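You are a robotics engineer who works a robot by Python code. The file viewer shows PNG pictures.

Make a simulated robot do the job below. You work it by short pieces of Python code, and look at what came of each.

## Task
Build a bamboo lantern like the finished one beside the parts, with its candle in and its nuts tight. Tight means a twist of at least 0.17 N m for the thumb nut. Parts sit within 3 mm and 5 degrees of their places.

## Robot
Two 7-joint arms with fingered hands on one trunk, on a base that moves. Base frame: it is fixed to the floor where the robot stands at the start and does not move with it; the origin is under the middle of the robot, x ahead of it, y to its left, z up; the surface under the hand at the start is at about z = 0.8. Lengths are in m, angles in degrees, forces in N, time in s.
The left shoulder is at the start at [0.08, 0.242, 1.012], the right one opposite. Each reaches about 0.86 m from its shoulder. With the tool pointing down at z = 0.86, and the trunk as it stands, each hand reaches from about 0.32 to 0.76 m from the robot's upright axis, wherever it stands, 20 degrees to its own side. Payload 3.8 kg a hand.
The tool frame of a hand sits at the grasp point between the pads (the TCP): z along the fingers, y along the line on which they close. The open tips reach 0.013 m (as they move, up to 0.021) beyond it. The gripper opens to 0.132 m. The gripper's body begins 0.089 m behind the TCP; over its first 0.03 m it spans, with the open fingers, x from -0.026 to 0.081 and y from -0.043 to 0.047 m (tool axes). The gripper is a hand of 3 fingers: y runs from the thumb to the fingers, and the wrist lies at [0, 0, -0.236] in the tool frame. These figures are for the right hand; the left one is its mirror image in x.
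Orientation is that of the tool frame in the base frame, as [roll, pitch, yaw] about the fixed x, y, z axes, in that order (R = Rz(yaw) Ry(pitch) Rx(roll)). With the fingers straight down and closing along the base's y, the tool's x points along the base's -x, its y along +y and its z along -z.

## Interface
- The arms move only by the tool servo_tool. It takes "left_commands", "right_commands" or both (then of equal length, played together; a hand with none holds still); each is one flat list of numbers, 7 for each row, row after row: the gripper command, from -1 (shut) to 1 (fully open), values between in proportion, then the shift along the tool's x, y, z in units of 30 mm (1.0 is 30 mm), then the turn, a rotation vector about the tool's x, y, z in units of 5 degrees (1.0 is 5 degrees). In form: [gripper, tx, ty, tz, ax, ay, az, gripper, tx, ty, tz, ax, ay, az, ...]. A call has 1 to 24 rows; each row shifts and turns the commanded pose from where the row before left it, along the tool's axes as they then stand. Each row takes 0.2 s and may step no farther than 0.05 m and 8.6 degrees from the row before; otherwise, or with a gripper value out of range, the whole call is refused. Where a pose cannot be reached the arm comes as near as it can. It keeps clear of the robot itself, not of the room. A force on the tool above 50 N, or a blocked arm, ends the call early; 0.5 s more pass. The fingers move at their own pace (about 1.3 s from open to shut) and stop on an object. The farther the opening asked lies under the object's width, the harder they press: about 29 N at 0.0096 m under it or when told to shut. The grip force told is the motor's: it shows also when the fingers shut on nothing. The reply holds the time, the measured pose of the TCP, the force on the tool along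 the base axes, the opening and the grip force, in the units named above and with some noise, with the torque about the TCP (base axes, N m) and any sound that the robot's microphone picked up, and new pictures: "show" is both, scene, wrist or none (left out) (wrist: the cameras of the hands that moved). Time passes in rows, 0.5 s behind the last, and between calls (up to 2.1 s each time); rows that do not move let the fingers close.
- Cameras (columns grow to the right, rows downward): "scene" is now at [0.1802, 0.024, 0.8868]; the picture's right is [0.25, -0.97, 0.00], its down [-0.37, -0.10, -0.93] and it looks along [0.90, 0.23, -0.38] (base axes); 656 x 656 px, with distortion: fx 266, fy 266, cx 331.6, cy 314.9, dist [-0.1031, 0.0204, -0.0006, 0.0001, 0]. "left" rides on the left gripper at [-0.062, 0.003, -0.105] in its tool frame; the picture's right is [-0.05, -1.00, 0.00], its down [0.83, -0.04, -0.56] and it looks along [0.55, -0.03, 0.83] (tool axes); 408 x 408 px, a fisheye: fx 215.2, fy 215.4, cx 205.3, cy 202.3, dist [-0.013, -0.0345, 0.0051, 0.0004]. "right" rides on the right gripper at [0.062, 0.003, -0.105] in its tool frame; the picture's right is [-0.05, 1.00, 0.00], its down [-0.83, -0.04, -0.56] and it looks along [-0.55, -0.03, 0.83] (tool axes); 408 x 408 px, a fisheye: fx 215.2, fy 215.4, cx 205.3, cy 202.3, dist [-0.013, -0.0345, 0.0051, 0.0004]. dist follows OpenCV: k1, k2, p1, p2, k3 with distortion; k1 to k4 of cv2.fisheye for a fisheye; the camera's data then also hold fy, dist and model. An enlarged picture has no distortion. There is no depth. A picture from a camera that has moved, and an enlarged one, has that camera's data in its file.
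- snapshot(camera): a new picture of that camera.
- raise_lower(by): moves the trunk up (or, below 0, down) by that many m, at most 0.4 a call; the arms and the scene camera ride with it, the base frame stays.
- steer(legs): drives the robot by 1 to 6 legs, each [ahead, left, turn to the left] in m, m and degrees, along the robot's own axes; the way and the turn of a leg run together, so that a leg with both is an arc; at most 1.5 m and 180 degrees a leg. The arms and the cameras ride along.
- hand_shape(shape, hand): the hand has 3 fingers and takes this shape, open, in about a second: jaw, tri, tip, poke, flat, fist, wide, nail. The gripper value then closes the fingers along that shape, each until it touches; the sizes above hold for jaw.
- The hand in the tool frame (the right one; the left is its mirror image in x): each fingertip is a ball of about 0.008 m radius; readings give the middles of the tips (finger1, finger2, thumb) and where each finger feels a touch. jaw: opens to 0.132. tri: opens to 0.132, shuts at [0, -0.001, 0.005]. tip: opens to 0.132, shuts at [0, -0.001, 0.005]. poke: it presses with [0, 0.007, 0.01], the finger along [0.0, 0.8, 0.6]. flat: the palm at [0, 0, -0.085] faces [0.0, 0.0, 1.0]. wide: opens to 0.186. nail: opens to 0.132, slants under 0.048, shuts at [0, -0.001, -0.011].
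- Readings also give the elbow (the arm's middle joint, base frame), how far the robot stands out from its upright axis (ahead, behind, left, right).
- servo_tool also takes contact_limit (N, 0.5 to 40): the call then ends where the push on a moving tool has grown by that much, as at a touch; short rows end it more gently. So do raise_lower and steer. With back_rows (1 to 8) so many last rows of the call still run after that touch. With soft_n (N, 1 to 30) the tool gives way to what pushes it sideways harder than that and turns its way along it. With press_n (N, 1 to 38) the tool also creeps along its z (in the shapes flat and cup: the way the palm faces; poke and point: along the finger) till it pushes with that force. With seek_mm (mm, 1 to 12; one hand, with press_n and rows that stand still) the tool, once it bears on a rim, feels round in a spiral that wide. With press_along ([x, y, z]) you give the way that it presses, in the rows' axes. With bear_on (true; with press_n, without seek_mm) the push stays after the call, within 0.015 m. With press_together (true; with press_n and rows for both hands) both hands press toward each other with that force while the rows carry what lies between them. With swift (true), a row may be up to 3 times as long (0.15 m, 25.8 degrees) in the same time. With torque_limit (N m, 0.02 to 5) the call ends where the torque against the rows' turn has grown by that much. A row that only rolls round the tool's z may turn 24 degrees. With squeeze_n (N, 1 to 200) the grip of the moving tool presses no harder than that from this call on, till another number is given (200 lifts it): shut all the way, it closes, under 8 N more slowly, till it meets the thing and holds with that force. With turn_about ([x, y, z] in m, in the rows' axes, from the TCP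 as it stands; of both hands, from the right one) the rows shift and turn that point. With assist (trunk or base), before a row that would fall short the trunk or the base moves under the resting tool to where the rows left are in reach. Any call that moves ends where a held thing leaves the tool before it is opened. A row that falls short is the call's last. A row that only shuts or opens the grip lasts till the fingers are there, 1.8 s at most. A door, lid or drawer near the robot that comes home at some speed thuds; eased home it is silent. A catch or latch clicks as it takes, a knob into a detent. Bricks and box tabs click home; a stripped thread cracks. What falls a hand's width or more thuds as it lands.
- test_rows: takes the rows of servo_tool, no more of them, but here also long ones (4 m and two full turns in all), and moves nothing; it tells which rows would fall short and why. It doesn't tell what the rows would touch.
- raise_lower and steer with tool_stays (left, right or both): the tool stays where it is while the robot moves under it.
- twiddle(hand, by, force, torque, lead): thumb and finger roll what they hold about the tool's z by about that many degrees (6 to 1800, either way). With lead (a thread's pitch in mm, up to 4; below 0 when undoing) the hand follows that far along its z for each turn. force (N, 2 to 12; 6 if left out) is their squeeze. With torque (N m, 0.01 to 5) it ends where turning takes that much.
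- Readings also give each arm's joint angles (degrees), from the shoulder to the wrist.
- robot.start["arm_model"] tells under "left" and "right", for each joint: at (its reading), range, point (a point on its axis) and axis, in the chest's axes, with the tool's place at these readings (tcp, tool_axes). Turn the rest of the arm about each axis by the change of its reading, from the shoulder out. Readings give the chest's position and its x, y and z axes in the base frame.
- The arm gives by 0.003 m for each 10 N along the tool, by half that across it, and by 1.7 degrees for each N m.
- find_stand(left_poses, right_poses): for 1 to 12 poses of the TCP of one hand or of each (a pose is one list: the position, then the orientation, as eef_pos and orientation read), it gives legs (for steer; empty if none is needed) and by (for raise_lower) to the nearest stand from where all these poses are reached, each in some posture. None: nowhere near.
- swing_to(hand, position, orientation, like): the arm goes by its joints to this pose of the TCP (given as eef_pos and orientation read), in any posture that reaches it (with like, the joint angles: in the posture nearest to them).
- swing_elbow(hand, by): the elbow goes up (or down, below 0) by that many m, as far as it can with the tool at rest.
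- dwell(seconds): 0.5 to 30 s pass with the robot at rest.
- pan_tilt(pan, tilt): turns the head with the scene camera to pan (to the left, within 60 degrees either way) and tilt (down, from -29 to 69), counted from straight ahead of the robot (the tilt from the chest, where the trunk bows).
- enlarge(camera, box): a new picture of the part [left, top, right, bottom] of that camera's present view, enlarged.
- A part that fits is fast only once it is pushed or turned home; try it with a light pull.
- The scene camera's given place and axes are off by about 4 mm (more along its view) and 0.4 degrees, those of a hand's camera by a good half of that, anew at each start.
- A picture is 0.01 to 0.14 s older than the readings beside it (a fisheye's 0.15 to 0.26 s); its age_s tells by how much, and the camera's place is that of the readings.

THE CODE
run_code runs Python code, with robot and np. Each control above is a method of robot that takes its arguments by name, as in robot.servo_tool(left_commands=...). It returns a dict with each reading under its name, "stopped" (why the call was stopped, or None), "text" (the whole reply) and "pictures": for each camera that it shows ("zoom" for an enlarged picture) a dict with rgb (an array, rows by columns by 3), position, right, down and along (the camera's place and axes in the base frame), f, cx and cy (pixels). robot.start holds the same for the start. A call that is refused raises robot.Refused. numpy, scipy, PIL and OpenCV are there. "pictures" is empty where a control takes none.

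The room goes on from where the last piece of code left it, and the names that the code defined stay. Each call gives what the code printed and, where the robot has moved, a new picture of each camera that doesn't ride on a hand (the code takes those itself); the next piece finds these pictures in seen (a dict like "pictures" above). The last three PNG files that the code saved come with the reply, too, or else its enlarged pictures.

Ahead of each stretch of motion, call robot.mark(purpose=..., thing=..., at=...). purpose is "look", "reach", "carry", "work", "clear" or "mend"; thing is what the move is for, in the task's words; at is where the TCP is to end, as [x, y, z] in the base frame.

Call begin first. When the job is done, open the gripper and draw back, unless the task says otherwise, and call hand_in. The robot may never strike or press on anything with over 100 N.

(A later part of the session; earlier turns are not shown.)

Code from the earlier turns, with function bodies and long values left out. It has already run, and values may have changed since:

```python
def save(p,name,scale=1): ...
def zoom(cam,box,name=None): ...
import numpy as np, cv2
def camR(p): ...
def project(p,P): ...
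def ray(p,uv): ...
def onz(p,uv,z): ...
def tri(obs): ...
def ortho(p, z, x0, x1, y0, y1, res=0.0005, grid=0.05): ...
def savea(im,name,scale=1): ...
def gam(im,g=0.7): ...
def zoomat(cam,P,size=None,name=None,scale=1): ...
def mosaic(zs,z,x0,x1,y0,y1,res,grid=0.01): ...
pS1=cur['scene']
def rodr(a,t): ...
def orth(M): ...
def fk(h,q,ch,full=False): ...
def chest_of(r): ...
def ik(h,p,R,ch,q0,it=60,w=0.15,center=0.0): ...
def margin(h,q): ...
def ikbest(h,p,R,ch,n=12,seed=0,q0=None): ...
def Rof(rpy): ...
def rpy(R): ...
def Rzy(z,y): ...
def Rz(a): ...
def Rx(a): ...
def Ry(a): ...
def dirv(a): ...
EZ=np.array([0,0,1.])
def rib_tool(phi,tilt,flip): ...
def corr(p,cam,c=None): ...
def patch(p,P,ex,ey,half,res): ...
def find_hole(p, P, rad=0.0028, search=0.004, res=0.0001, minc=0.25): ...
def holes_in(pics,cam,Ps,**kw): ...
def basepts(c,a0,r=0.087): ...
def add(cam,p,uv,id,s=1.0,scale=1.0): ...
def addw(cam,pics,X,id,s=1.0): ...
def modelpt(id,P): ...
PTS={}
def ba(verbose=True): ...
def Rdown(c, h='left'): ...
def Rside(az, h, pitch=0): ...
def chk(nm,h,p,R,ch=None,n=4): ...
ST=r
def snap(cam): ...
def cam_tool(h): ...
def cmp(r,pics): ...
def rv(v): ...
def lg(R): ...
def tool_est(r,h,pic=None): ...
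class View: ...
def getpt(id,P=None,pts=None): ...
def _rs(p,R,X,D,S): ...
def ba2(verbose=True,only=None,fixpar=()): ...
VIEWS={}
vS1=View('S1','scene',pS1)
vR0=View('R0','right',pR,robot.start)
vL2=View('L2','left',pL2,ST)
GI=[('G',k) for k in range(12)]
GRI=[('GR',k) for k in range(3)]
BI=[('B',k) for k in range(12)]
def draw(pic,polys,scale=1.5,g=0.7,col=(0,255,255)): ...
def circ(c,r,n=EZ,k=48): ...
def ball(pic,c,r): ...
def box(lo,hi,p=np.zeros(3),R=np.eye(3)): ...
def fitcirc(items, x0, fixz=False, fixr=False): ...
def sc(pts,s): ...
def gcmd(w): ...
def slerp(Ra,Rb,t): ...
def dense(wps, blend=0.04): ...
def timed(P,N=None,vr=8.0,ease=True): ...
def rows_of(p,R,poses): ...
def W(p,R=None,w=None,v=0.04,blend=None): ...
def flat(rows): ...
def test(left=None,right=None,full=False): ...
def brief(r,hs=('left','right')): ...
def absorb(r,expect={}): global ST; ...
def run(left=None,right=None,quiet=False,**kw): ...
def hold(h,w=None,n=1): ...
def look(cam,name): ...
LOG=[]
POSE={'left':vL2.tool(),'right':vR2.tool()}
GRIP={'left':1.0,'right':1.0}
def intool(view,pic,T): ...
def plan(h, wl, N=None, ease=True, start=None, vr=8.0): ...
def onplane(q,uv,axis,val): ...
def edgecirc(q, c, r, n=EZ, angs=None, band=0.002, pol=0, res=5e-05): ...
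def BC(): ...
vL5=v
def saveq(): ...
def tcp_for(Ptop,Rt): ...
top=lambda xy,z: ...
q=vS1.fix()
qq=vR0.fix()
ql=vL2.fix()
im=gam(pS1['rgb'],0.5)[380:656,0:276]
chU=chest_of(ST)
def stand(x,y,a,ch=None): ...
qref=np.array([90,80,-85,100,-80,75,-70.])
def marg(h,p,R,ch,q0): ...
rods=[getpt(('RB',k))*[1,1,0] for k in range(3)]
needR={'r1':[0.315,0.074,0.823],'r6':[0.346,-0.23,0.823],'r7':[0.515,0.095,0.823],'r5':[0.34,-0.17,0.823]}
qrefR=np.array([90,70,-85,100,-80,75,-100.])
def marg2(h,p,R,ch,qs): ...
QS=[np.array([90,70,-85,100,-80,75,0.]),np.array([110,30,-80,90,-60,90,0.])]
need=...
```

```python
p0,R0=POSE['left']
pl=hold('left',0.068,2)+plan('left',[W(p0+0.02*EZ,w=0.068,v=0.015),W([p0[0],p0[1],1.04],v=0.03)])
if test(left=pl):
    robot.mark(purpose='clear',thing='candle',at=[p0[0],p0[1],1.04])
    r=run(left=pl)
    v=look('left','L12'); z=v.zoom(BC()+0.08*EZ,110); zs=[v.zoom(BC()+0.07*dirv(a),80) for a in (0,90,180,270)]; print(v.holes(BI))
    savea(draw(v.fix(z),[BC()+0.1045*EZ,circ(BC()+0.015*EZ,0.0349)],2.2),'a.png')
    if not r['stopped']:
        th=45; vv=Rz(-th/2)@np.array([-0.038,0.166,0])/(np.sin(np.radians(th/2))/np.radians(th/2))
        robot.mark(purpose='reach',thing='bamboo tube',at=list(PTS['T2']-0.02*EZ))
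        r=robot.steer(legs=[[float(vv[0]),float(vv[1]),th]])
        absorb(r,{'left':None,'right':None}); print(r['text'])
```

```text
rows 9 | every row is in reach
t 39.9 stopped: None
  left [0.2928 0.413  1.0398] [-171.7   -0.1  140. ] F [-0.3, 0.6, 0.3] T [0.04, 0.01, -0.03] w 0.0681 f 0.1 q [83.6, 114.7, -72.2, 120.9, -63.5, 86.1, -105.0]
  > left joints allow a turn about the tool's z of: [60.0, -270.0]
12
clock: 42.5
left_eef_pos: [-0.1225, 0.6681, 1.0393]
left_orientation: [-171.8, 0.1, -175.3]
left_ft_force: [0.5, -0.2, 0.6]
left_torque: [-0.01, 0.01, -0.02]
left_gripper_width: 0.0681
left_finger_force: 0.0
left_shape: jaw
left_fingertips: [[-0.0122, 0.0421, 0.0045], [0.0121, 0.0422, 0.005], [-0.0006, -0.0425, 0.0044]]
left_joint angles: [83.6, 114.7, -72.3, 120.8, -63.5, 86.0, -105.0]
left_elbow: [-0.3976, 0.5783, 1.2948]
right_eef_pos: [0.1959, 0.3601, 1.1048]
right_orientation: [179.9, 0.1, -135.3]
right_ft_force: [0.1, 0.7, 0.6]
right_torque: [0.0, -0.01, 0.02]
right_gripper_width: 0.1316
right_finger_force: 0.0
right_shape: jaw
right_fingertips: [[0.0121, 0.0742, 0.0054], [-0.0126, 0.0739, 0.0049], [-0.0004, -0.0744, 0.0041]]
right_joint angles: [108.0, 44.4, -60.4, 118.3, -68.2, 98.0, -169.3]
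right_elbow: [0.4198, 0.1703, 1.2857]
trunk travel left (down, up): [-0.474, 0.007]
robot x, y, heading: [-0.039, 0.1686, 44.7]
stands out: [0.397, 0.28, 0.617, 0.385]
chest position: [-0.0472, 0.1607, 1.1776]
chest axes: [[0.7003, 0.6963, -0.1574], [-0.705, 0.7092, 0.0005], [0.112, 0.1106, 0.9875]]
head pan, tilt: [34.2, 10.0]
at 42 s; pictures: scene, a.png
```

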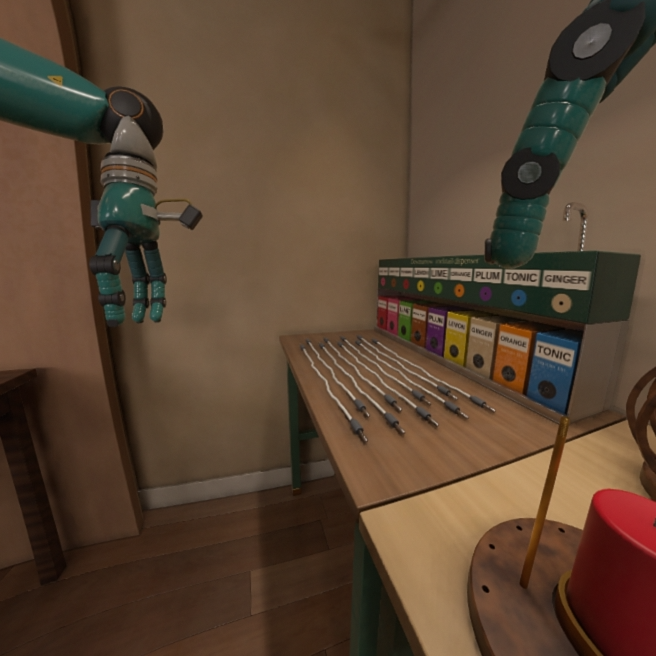

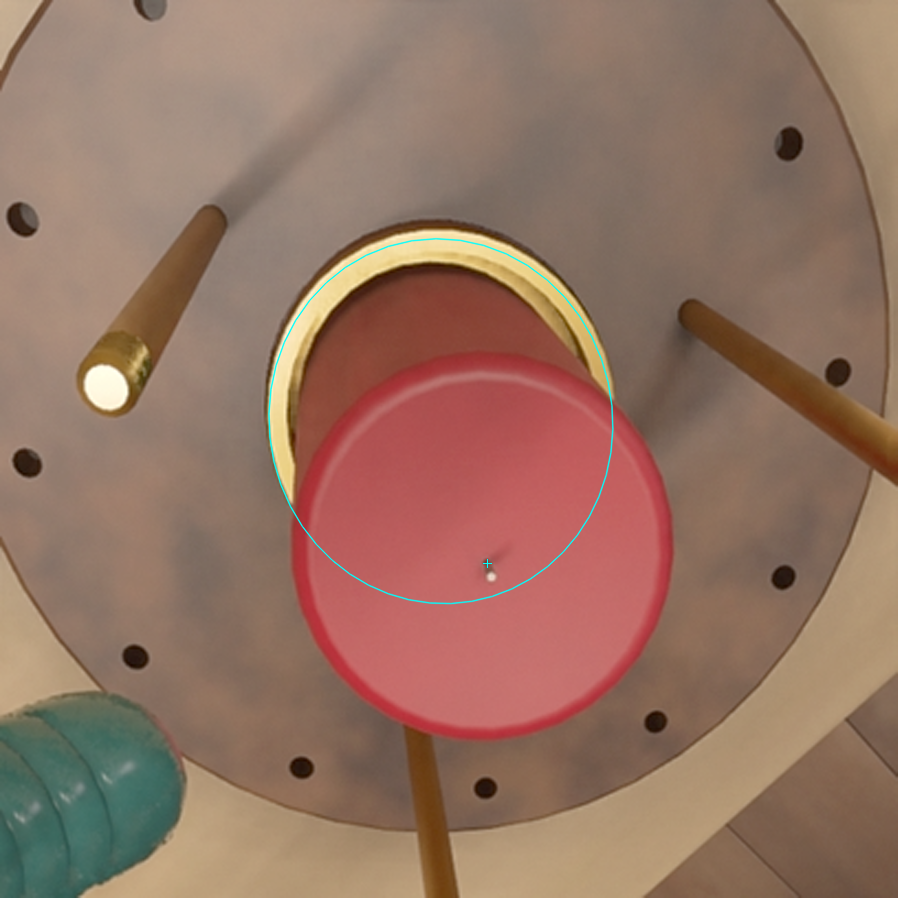

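```python
vL12=v
robot.mark(purpose='look',thing='lantern base and tubes',at=list(POSE['right'][0]))
r=robot.pan_tilt(pan=-24,tilt=26); absorb(r); print(r['head pan, tilt'],r['stopped'])
vS13=look('scene','S13'); print(vS13.pic['position'])
zs=[vS13.zoom(BC()+0.07*dirv(a)) for a in (0,60,120,180,240,300)]+[vS13.zoom([0.717,0.057,0.812])]
print(vS13.holes(BI,search=0.007,verbose=True),vS13.holes(GI,search=0.009,verbose=True))
zt=vS13.zoom([0.69,0.24,0.88],110); savea(draw(vS13.fix(zt),[PTS[k] for k in ('T0','T1','T2','N0','N1','N2')]),'a.png')
zt13=zt
```

```text
[-24.0, 25.9] None
[0.1247 0.2783 1.0637]
('B', 3) [1.5314 0.0029 0.    ] [-0.2985  0.1349  0.    ]
('B', 4) [1.4386 0.0029 0.    ] [-0.3261  0.1718  0.    ]
('B', 5) [1.3641 0.0029 0.    ] [-0.3568  0.1469  0.    ]
('B', 6) [1.3472 0.0029 0.    ] [-0.3714  0.1177  0.    ]
('B', 7) [1.5163 0.0029 0.    ] [-0.3698  0.0641  0.    ]
('B', 8) [1.5545 0.0029 0.    ] [-0.3416  0.0487  0.    ]
('B', 9) [1.5312 0.0029 0.    ] [-0.2611  0.0875  0.    ]
('B', 10) [1.59   0.0029 0.    ] [-0.2263  0.0934  0.    ]
('B', 11) [1.4444 0.0029 0.    ] [-0.2917 -0.0315  0.    ]
('G', 0) [0.758  0.0029 0.0002] [-0.3505  0.3348  0.    ]
('G', 1) [0.8033 0.0028 0.0002] [-0.3014  0.4007  0.    ]
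('G', 2) [0.8362 0.0028 0.0001] [-0.3417  0.3125  0.    ]
('G', 3) [0.875  0.0028 0.0001] [-0.3421  0.3234  0.    ]
('G', 4) [0.884  0.0028 0.0001] [-0.3659  0.2903  0.    ]
('G', 5) [0.9289 0.0028 0.0001] [-0.3268  0.2507  0.    ]
('G', 6) [0.9701 0.0028 0.0001] [-0.2198  0.2125  0.    ]
('G', 7) [0.8949 0.0028 0.0001] [-0.2313  0.2025  0.    ]
('G', 8) [0.9424 0.0028 0.0001] [-0.1942  0.1724  0.    ]
('G', 9) [0.9343 0.0029 0.0001] [-0.2601  0.2151  0.    ]
('G', 10) [0.8268 0.0028 0.0002] [-0.3173  0.2778  0.    ]
9 11
at 44 s; pictures: scene, a.png
```

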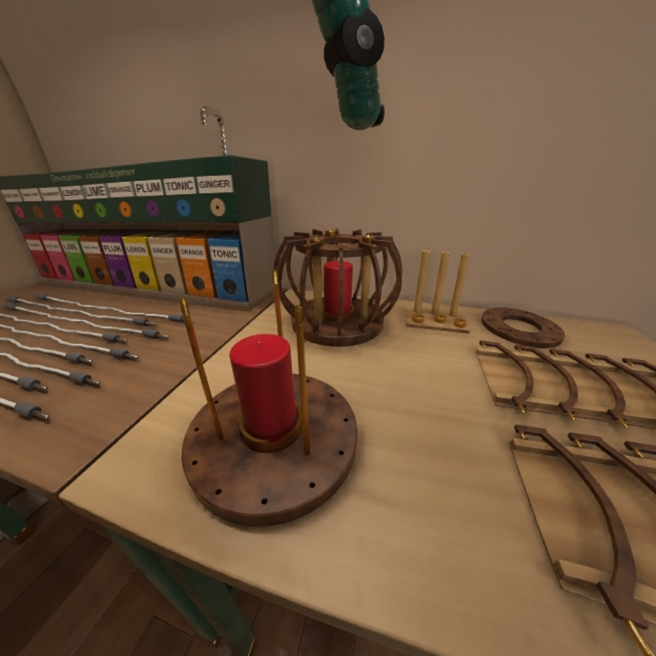

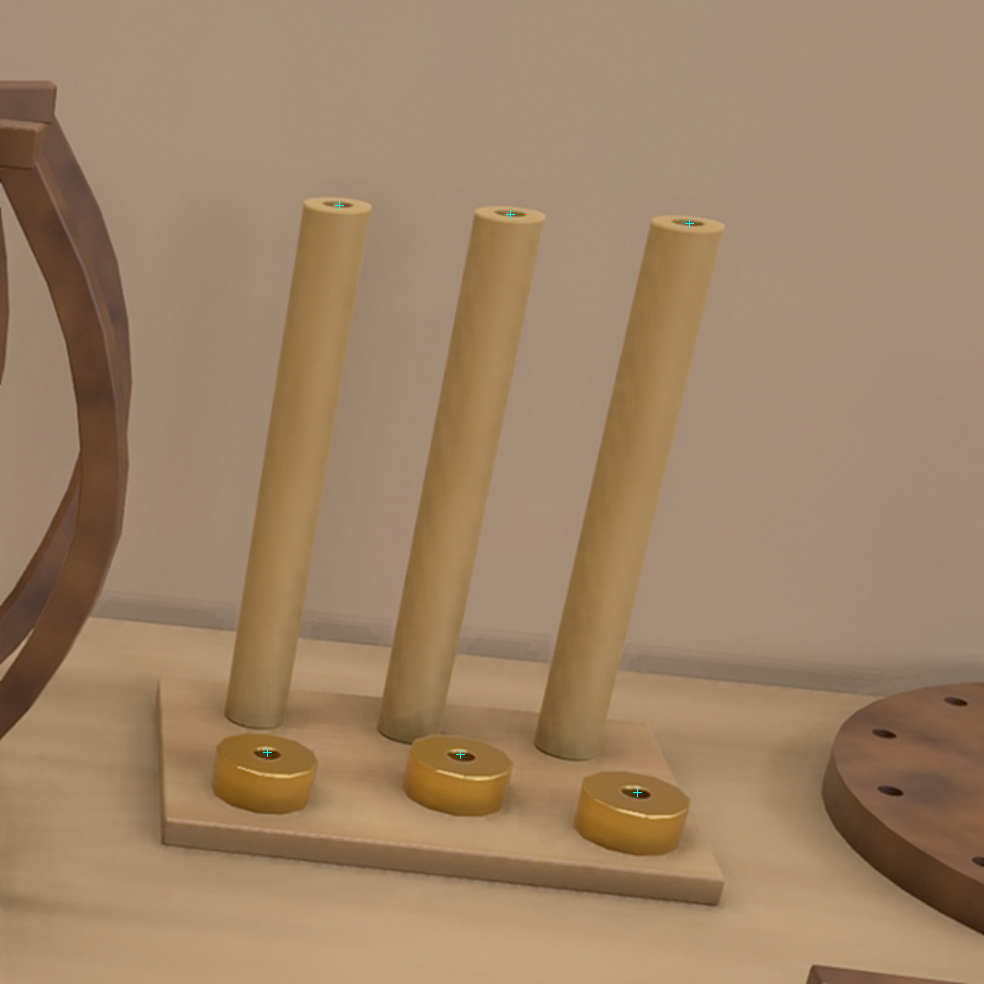

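```python
for k,uv in {'T0':(338,205),'T1':(510,214),'T2':(688,223),'N0':(267,753),'N1':(460,755),'N2':(636,793)}.items(): vS13.add(zt13,uv,k,0.8,1.5)
vR13=look('right','R13'); zs=[vR13.zoom(BC()+0.07*dirv(a),75) for a in (0,60,120,180,240,300)]; print(vR13.holes(BI))
ba2(1); print({k:PTS[k] for k in ('T0','T1','T2','N0','N1','N2')})
POSE['right']=vR13.tool()
q=vS13.fix(zt13)
xb,e=fitcirc([(q,sc([(536,745),(570,759),(602,750)],1.5))],[PTS['T2'][0],PTS['T2'][1],0.81,0.0075],fixr=True); print('tube foot',xb)
xt,e=fitcirc([(q,sc([(650,222),(725,228),(688,215),(688,234)],1.5))],np.r_[PTS['T2'],0.0075],fixz=True); print('tube top',xt)
xt,e=fitcirc([(q,sc([(672,222),(704,224),(688,219),(688,227)],1.5))],np.r_[PTS['T2'],0.0035],fixz=True); print('bore',xt)
RT_=Rdown(-78,'right')
def tube_grip(T,depth=0.018): return T-(depth-0.005)*EZ-RT_[:,1]*0.0035
pg=tube_grip(PTS['T2'])
pl=plan('right',[W([0.45,0.25,1.08],Rdown(-100,'right'),w=0.04,blend=0.1),W([pg[0],pg[1],1.04],RT_,blend=0.04),W([pg[0],pg[1],0.975],v=0.025)])
ok=test(right=pl)
```

```text
11
scene [  4.08   0.14 -10.86] [-0.21 -0.05 -0.31] sd [0.67 1.25 0.73] [0.03 0.07 0.03]
left [-0.64 -1.43 -0.76] [-0.2  -0.09  0.16] sd [0.56 0.75 1.16] [0.04 0.05 0.06]
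right [0.67 1.2  0.3 ] [ 0.1  -0.16 -0.27] sd [0.71 0.94 1.15] [0.07 0.07 0.07]
{'bx': 0.2908, 'by': 0.4101, 'bz': 0.8225, 'ba': -2.7994, 'br': 0.086, 'rr': 0.056, 'rh': 0.1656, 'gx': 0.718, 'gy': 0.0574, 'gz': 0.8125, 'ga': 9.5497, 'gr': 0.072}
L6 7 rms 0.33 [-0.1 -0.5 -1.1] [-0.    0.03 -0.04] []
L7 5 rms 0.26 [0.3 0.3 1. ] [-0.01 -0.02  0.  ] []
L8 12 rms 0.19 [-0.6 -0.1  0.8] [0.03 0.03 0.02] []
L10 7 rms 0.10 [-0.4 -0.1  0.2] [-0.    0.01 -0.01] []
S10 10 rms 0.14 [-0.2 -0.3  0.1] [-0.    0.01 -0.01] []
L12 12 rms 0.27 [-0.2  0.6 -1.7] [ 0.02 -0.    0.03] []
S13 26 rms 0.17 [ 0.3 -0.  -0.2] [ 0.01 -0.02 -0.  ] []
R13 11 rms 0.30 [-0.2  0.1  0.3] [-0.01 -0.01  0.06] []
{'T0': array([0.7   , 0.2826, 0.9485]), 'T1': array([0.7056, 0.2431, 0.9484]), 'T2': array([0.7111, 0.2034, 0.9485]), 'N0': array([0.6551, 0.2774, 0.8196]), 'N1': array([0.6718, 0.2315, 0.8196]), 'N2': array([0.6655, 0.1909, 0.8195])}
tube foot [0.6488 0.2101 0.8365 0.0075]
tube top [0.7107 0.2038 0.9485 0.0086]
bore [0.7109 0.2035 0.9485 0.0036]
rows 18 | right hand would fall short: row 2, 3, 4, 5, 6, 7, 8, 9, 10, 11, 12, 13, 14, 15, 17 (row 2: joint 6, 7 at its end (1 is at the shoulder); short by 0.003 m and 1.0 degrees; another posture of the arm reaches the last pose; with assist the robot looks for a place from which the rows are in reach)
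at 44 s; pictures: scene, 276_zoom.png, 277_zoom.png, 278_zoom.png
```

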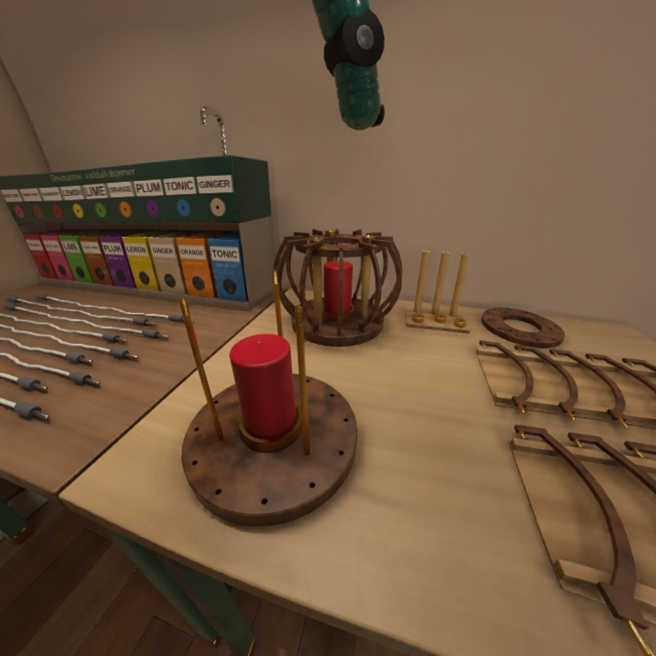

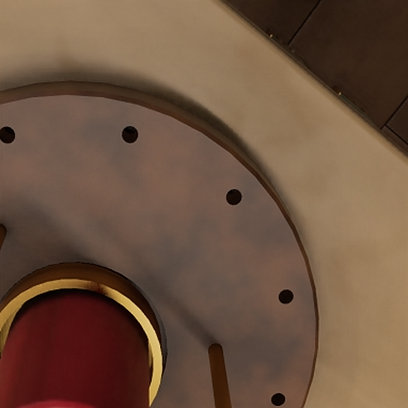

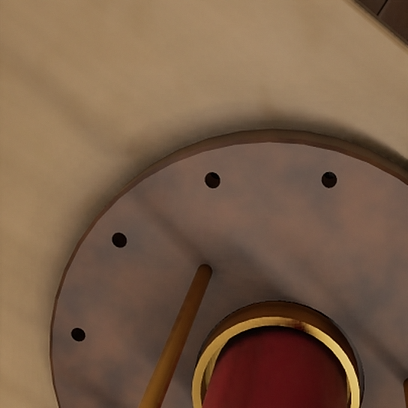

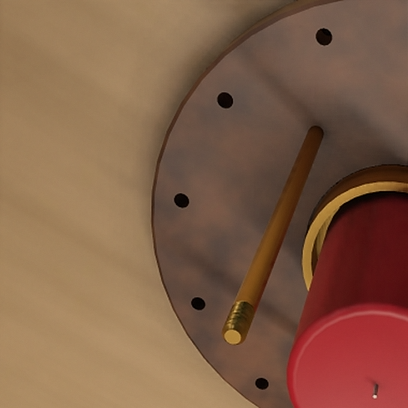

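```python
RT_=Rdown(98,'right')
def tube_grip(T,depth=0.018): return T-(depth-0.005)*EZ-RT_[:,1]*0.003
pg=tube_grip(PTS['T2'])
pl=plan('right',[W([0.45,0.25,1.08],Rdown(155,'right'),w=0.04,blend=0.1),W([pg[0],pg[1],1.03],RT_,blend=0.04),W([pg[0],pg[1],0.975],v=0.025)])
if test(right=pl):
    robot.mark(purpose='reach',thing='bamboo tube',at=list(pg))
    r=run(right=pl)
    v=look('right','R14'); z=v.zoom(PTS['T2']-0.01*EZ,170); zR14=z; q=v.fix(z); p,R=v.tool()
    savea(draw(q,[PTS[k] for k in ('T0','T1','T2','N0','N1','N2')]+[ball(q,p+R@np.array(t),0.007) for t in ST['right_fingertips']],2.4),'a.png')
    vs=look('scene','S14'); z=vs.zoom(PTS['T2']+0.03*EZ,110); q=vs.fix(z)
    savea(draw(q,[PTS[k] for k in ('T0','T1','T2')]+[ball(q,p+R@np.array(t),0.007) for t in ST['right_fingertips']]),'b.png')
    print(ST['right_fingertips'])
```

```text
rows 20 | every row is in reach
t 48.5 stopped: None
  right [0.7084 0.2021 0.9753] [-179.9    0.2   98. ] F [-0.8, 0.1, 0.5] T [0.03, -0.03, 0.0] w 0.04 f 0.0 q [83.8, 68.6, -71.9, 48.5, -84.3, 89.9, -145.1]
  > right joints allow a turn about the tool's z of: [320.0, -20.0]
[[0.0129, 0.0285, 0.0051], [-0.0122, 0.0279, 0.0056], [0.0003, -0.0287, 0.0048]]
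at 48 s; pictures: scene, a.png, b.png
```

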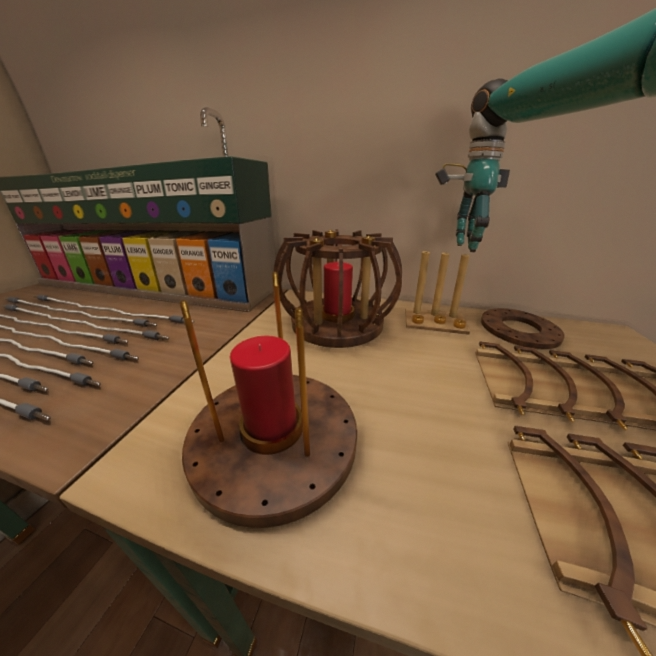

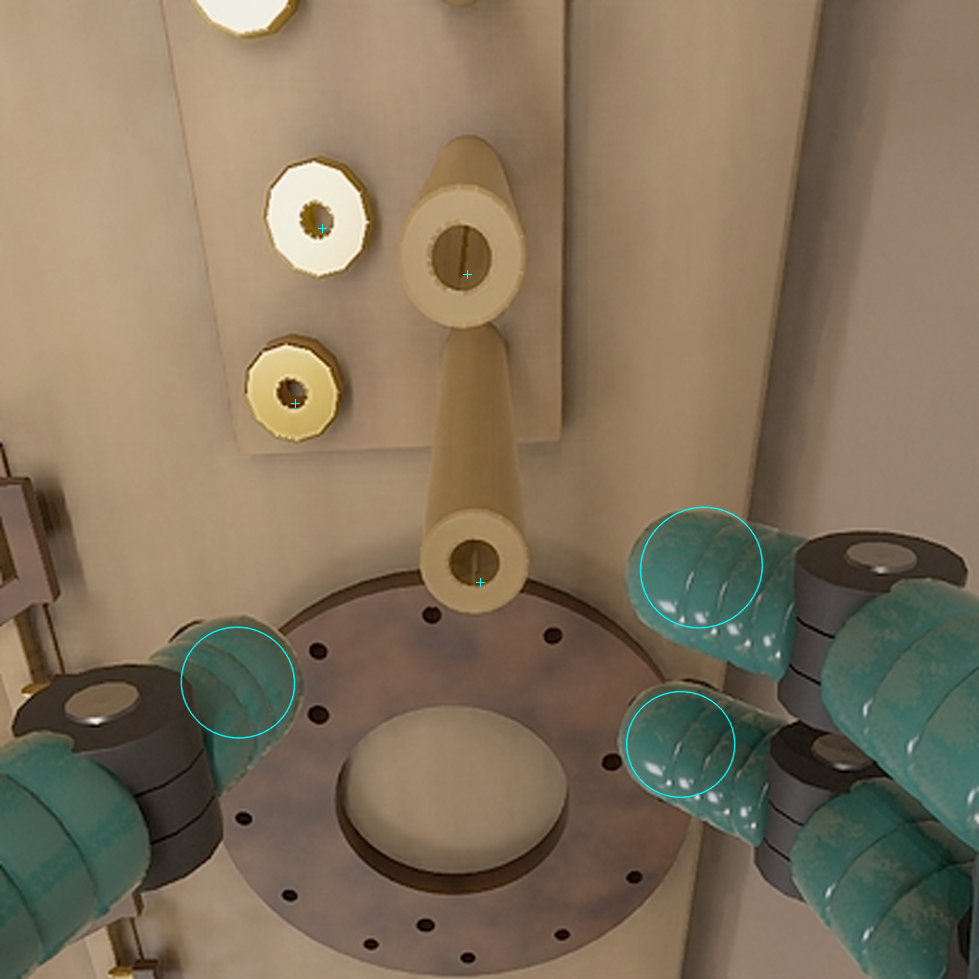

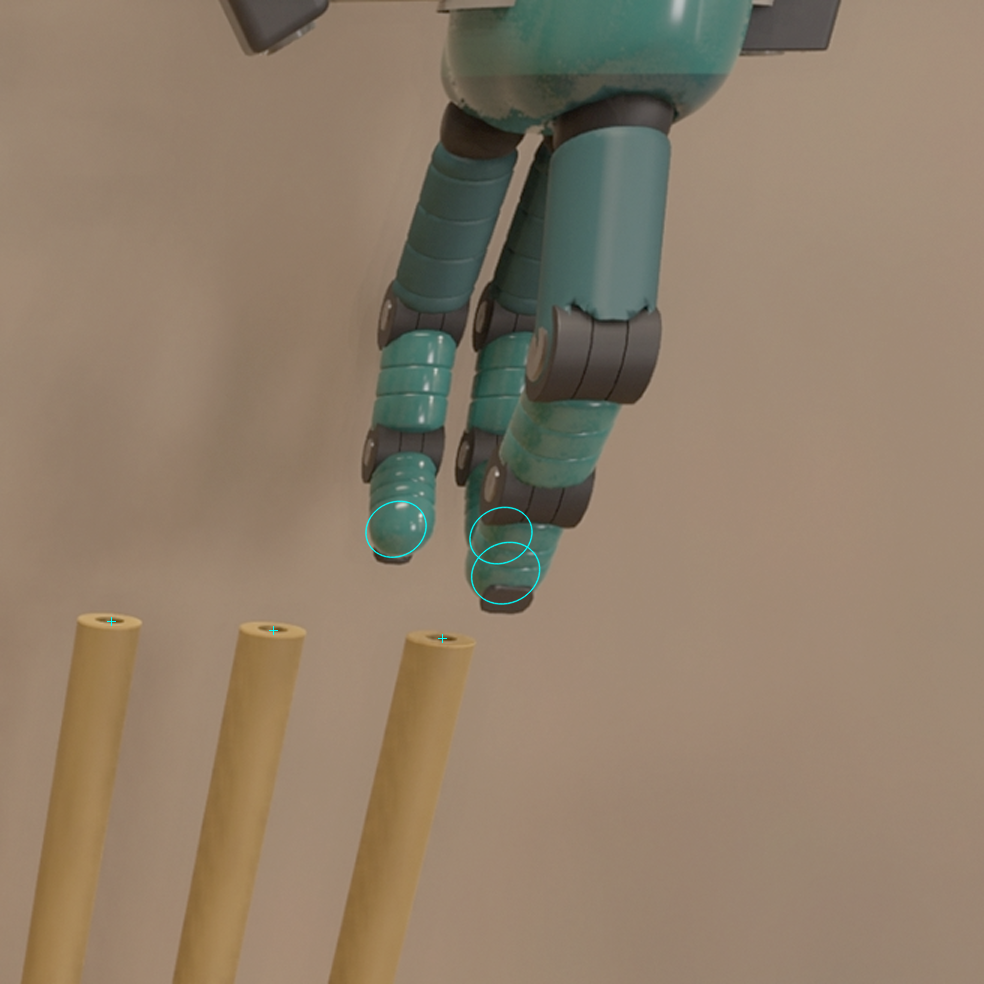

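```python
vR14=v; vS14=vs
for k,uv in {'T1':(461,257),'T2':(474,562),'N1':(317,218),'N2':(292,393)}.items(): vR14.add(zR14,uv,k,0.5,2.4)
zs=[vR14.zoom(np.array([0.718,0.057,0.812])+0.05*dirv(a),70) for a in (90,210,330)]; print(vR14.holes(GI,search=0.005),vR14.holes(GRI,rad=0.0033,search=0.005))
z0=vR14.zoom(PTS['T0'],80); z1=vR14.zoom(PTS['N0'],68)
ba2(1); print({k:PTS[k] for k in ('T0','T1','T2','N0','N1','N2')})
savea(np.hstack([draw(vR14.fix(z),[PTS[k] for k in ('T0','T1','T2','N0','N1','N2')]) for z in (z0,z1)]),'a.png')
print(vR14.tool()[0],POSE['right'][0],ST['right_eef_pos'],fk('right',ST['right_joint angles'],chest_of(ST))[0])
```

```text
9 3
scene [  3.74   0.69 -10.46] [-0.21 -0.09 -0.31] sd [0.59 1.24 0.63] [0.03 0.06 0.03]
left [-0.94 -1.41  0.01] [-0.2  -0.07  0.13] sd [0.47 0.73 1.1 ] [0.04 0.05 0.06]
right [1.41 1.56 0.28] [ 0.1  -0.16 -0.32] sd [0.55 0.85 1.06] [0.05 0.06 0.06]
{'bx': 0.2905, 'by': 0.4105, 'bz': 0.8219, 'ba': -2.7587, 'br': 0.086, 'rr': 0.056, 'rh': 0.1656, 'gx': 0.7177, 'gy': 0.0583, 'gz': 0.8119, 'ga': 9.6093, 'gr': 0.0719}
L7 5 rms 0.26 [0.2 0.3 1. ] [-0.01 -0.01  0.  ] []
L8 12 rms 0.19 [-0.8 -0.1  0.8] [0.03 0.03 0.02] []
L10 7 rms 0.10 [-0.4 -0.1  0.3] [-0.    0.01 -0.01] []
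S10 10 rms 0.14 [-0.2 -0.3  0.1] [-0.    0.01 -0.01] []
L12 12 rms 0.27 [-0.2  0.6 -1.6] [ 0.02 -0.    0.03] []
S13 26 rms 0.20 [ 0.2 -0.  -0.1] [-0.01 -0.01  0.  ] []
R13 11 rms 0.30 [-0.2 -0.  -0.4] [-0.02  0.01  0.06] []
R14 16 rms 0.25 [ 0.5 -0.4  2.4] [-0.05 -0.01 -0.02] []
{'T0': array([0.6998, 0.2834, 0.9477]), 'T1': array([0.7058, 0.2439, 0.9477]), 'T2': array([0.7112, 0.2043, 0.9477]), 'N0': array([0.6548, 0.2782, 0.8189]), 'N1': array([0.6715, 0.2323, 0.8189]), 'N2': array([0.6654, 0.1917, 0.8188])}
[0.7097 0.2003 0.9781] [0.7084 0.2021 0.9753] [0.7094, 0.2, 0.9764] [0.7086 0.2007 0.9756]
at 48 s; pictures: a.png
```

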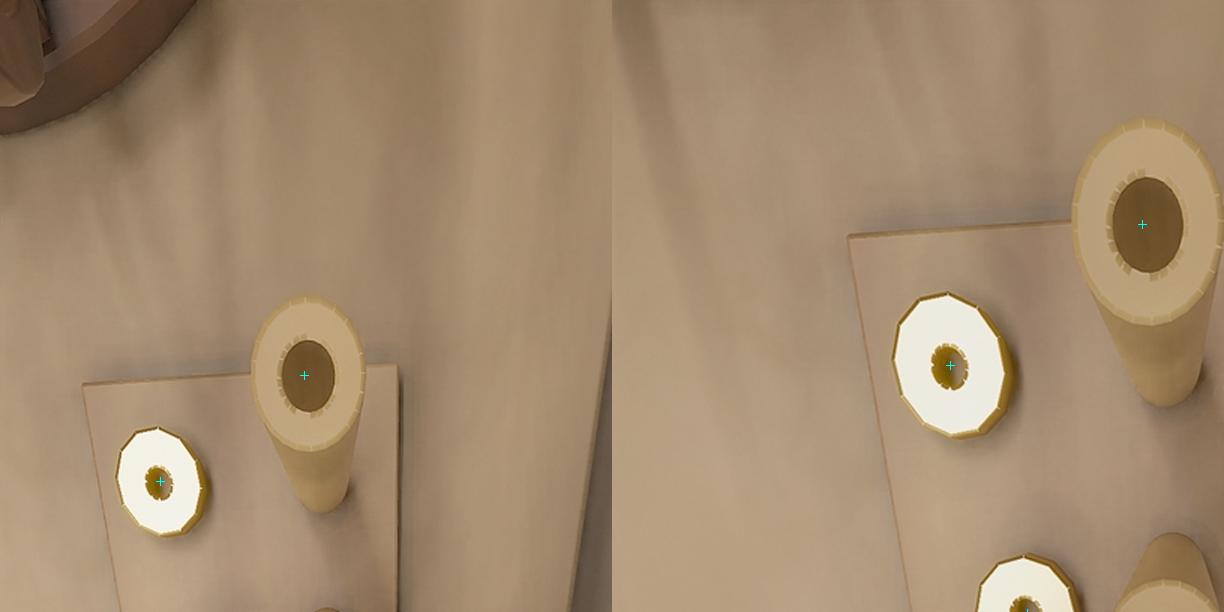

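```python
vR14.add(z0,(308,376),'T0',0.5,1.5); vR14.add(z0,(159,482),'N0',0.7,1.5)
v=look('right','tmp'); print(v.pic['position'],vR14.pic['position'],v.pic['age_s'],vR14.pic['age_s'])
a=cv2.cvtColor(v.pic['rgb'],cv2.COLOR_RGB2GRAY).astype(np.float32)[100:220,150:270]; b=cv2.cvtColor(vR14.pic['rgb'],cv2.COLOR_RGB2GRAY).astype(np.float32)[100:220,150:270]
print(cv2.phaseCorrelate(a,b),np.abs(a-b).mean())
for r in LOG[-4:]: print(r['clock'],r['chest position'],np.round(rpy(chest_of(r)[1]),2),r['robot x, y, heading'])
savea(np.hstack([v.pic['rgb'],vR14.pic['rgb']]),'a.png',1.5)
```

```text
[0.7043 0.2636 1.0798] [0.7043 0.2636 1.0798] 0.236 0.236
((0.02093309331528559, -0.00018016782608754056), 1.005436216990153) 3.3663194
39.9 [-0.0112, -0.0001, 1.1784] [0.   9.07 0.  ] [-0.0003, 0.0022, 0.4]
42.5 [-0.0472, 0.1607, 1.1776] [ 0.03  9.06 44.84] [-0.039, 0.1686, 44.7]
44.1 [-0.0478, 0.1618, 1.1777] [ 0.    9.07 44.86] [-0.0392, 0.1689, 44.8]
48.5 [-0.0496, 0.1601, 1.1787] [-0.    8.61 44.86] [-0.0392, 0.1689, 44.8]
at 48 s; pictures: a.png
```

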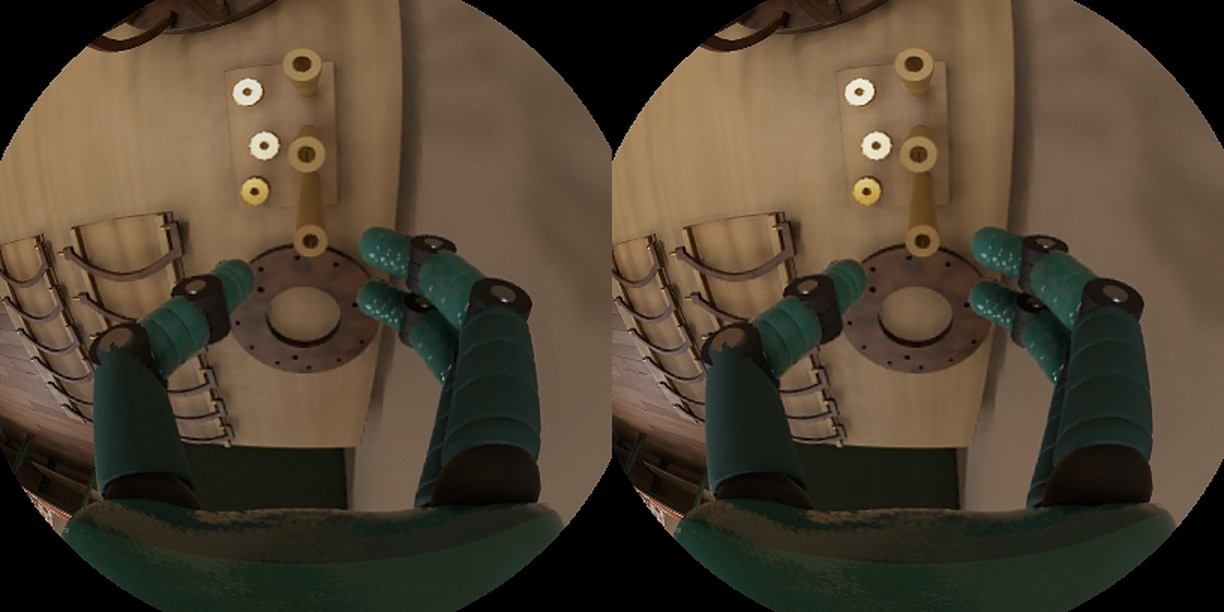

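```python
ba2(0)
def settle(pl,n=1): return pl+[pl[-1]]*n
p,R=vR14.tool(); POSE['right']=(np.array([p[0],p[1],0.976]),R)
pg=tube_grip(PTS['T2'])
pl=plan('right',[W([pg[0],pg[1],0.962],RT_,v=0.015),W(pg,RT_,v=0.015)])
r=run(right=settle(pl))
v=look('right','R15'); z=v.zoom(PTS['T2']-0.01*EZ,130); zR15=z; q=v.fix(z); p,R=v.tool()
savea(draw(q,[PTS[k] for k in ('T0','T1','T2','N0','N1','N2')]+[ball(q,p+R@np.array(t),0.007) for t in ST['right_fingertips']]+[circ(PTS['T2'],0.0086)],2.4),'a.png')
print(pg,p,R.T@(PTS['T2']-p))
```

```text
t 50.5 stopped: None
  right [0.7072 0.204  0.9346] [179.8  -0.2  98. ] F [0.6, -0.2, 0.0] T [0.0, -0.02, 0.03] w 0.04 f 0.1 q [79.3, 68.3, -71.7, 51.3, -84.1, 84.7, -143.3]
  > right joints allow a turn about the tool's z of: [310.0, -30.0]
[0.7082 0.2039 0.9347] [0.7057 0.2042 0.9336] [-0.0006  0.0055 -0.0141]
at 50 s; pictures: scene, a.png
```

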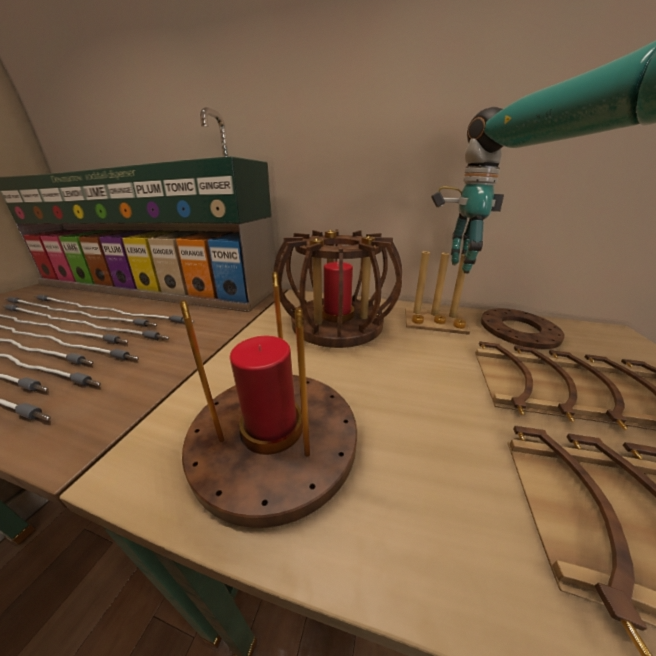

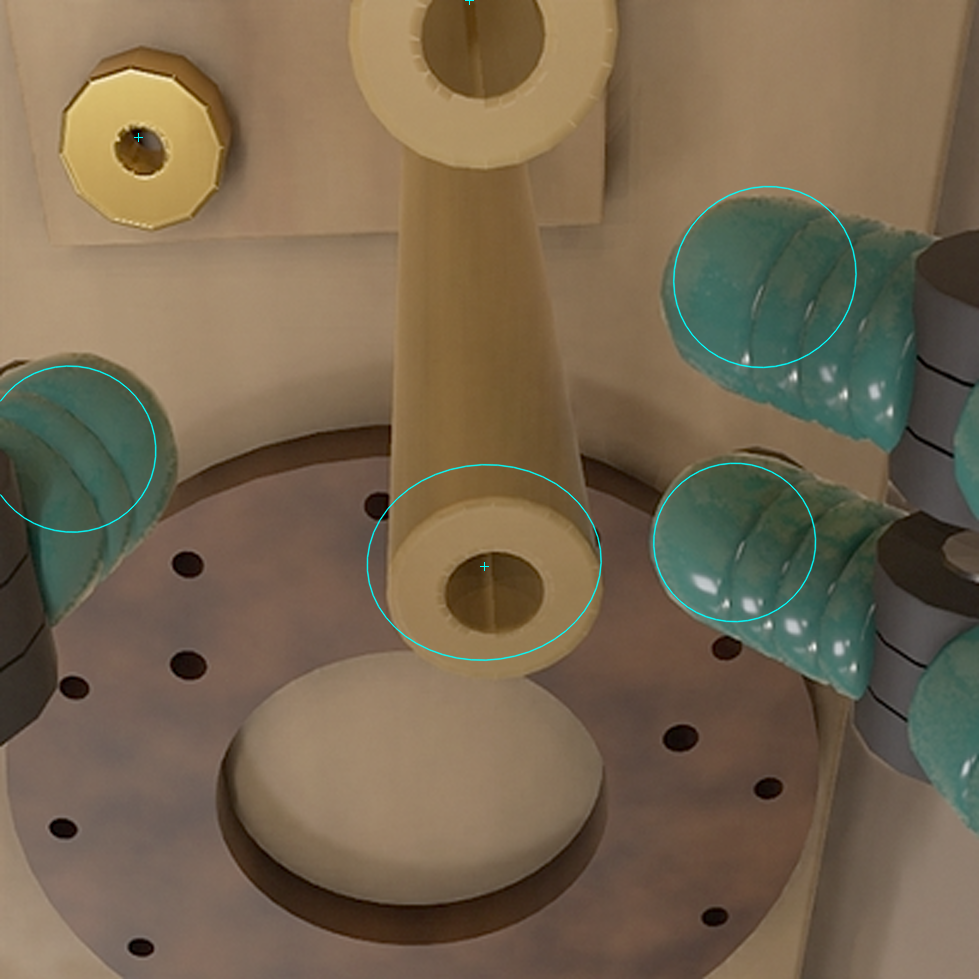

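```python
vR15=v
for k,uv in {'T1':(483,36),'T2':(494,592),'N2':(141,150)}.items(): vR15.add(zR15,uv,k,0.5,2.4)
zs=[vR15.zoom(np.array([0.718,0.057,0.812])+0.05*dirv(a),70) for a in (90,210,330)]; print(vR15.holes(GI,search=0.006),vR15.holes(GRI,rad=0.0033,search=0.006))
SIGV_={}
exec(open('bacode.py').read().replace("r.append(d/SIGV[v.cam])","r.append(d/(SIGV[v.cam]*getattr(v,'loose',1)))").split("class View")[0])
src=open('bacode.py').read().replace("r.append(d/SIGV[v.cam])","r.append(d/(SIGV[v.cam]*getattr(v,'loose',1)))"); open('bacode.py','w').write(src)
exec(src[src.index("def ba2"):])
for n in ('R14','L12','L3','L5','L6','L8','L10'): VIEWS[n].loose=1.8
ba2(1)
p,R=vR15.tool(); print(p,R.T@(PTS['T2']-p))
POSE['right']=(p,R)
pg=tube_grip(PTS['T2'])
r=run(right=[(pg,RT_,GRIP['right']),(pg,RT_,-1.0)],squeeze_n=8)
print(ST['right_fingertips'])
v=look('right','R16'); z=v.zoom(PTS['T2']-0.01*EZ,130); zR16=z; q=v.infix(z)
savea(draw(q,[ball(q,np.array(t),0.007) for t in ST['right_fingertips']],2.4),'a.png')
vs=look('scene','S16'); z=vs.zoom(PTS['T2']-0.05*EZ,110); q=vs.fix(z)
savea(draw(q,[np.array([PTS[k],PTS[k]-0.139*EZ]) for k in ('T0','T1','T2')]),'b.png')
```

```text
10 3
scene [  3.75   0.23 -11.01] [-0.21 -0.03 -0.3 ] sd [0.63 1.27 0.67] [0.03 0.07 0.03]
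left [-0.67 -1.1  -0.62] [-0.18 -0.1   0.17] sd [0.54 0.8  1.13] [0.05 0.06 0.06]
right [ 0.86  1.17 -0.03] [ 0.11 -0.16 -0.27] sd [0.54 0.85 1.1 ] [0.05 0.06 0.06]
{'bx': 0.2905, 'by': 0.4102, 'bz': 0.8224, 'ba': -2.8138, 'br': 0.086, 'rr': 0.056, 'rh': 0.1656, 'gx': 0.7174, 'gy': 0.0575, 'gz': 0.8125, 'ga': 9.5448, 'gr': 0.072}
L8 12 rms 0.15 [-0.9 -0.4  0.7] [0.05 0.05 0.03] []
L10 7 rms 0.09 [-0.5 -0.2  0.1] [-0.    0.01 -0.01] []
S10 10 rms 0.14 [-0.3 -0.3  0.1] [-0.    0.01 -0.01] []
L12 12 rms 0.22 [-0.3  0.5 -1.9] [0.03 0.   0.03] []
S13 26 rms 0.20 [ 0.3 -0.  -0.1] [-0.   -0.01 -0.  ] []
R13 11 rms 0.29 [-0.2  0.3  0. ] [-0.   -0.    0.06] []
R14 18 rms 0.21 [ 1.1 -1.5  3.1] [-0.06  0.04 -0.06] []
R15 16 rms 0.14 [-0.3  0.6 -0.3] [ 0.01 -0.02  0.02] []
[0.7054 0.2048 0.9334] [-0.0019  0.0057 -0.0149]
t 52.7 stopped: None
  right [0.7083 0.2034 0.9355] [-179.8   -0.2   98. ] F [0.6, 0.5, 0.5] T [-0.01, -0.03, -0.02] w 0.008 f 8.2 q [79.9, 67.1, -71.7, 48.3, -84.1, 85.7, -145.0]
  > right_touch: [[0.0061, 0.006, 0.005], [-0.0064, 0.0073, 0.0055], [0.0012, -0.0059, 0.0035]]
  > right joints allow a turn about the tool's z of: [320.0, -20.0]
[[0.0118, 0.0093, 0.0048], [-0.0118, 0.0101, 0.0049], [-0.0005, -0.0133, 0.003]]
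at 53 s; pictures: scene, a.png, b.png
```

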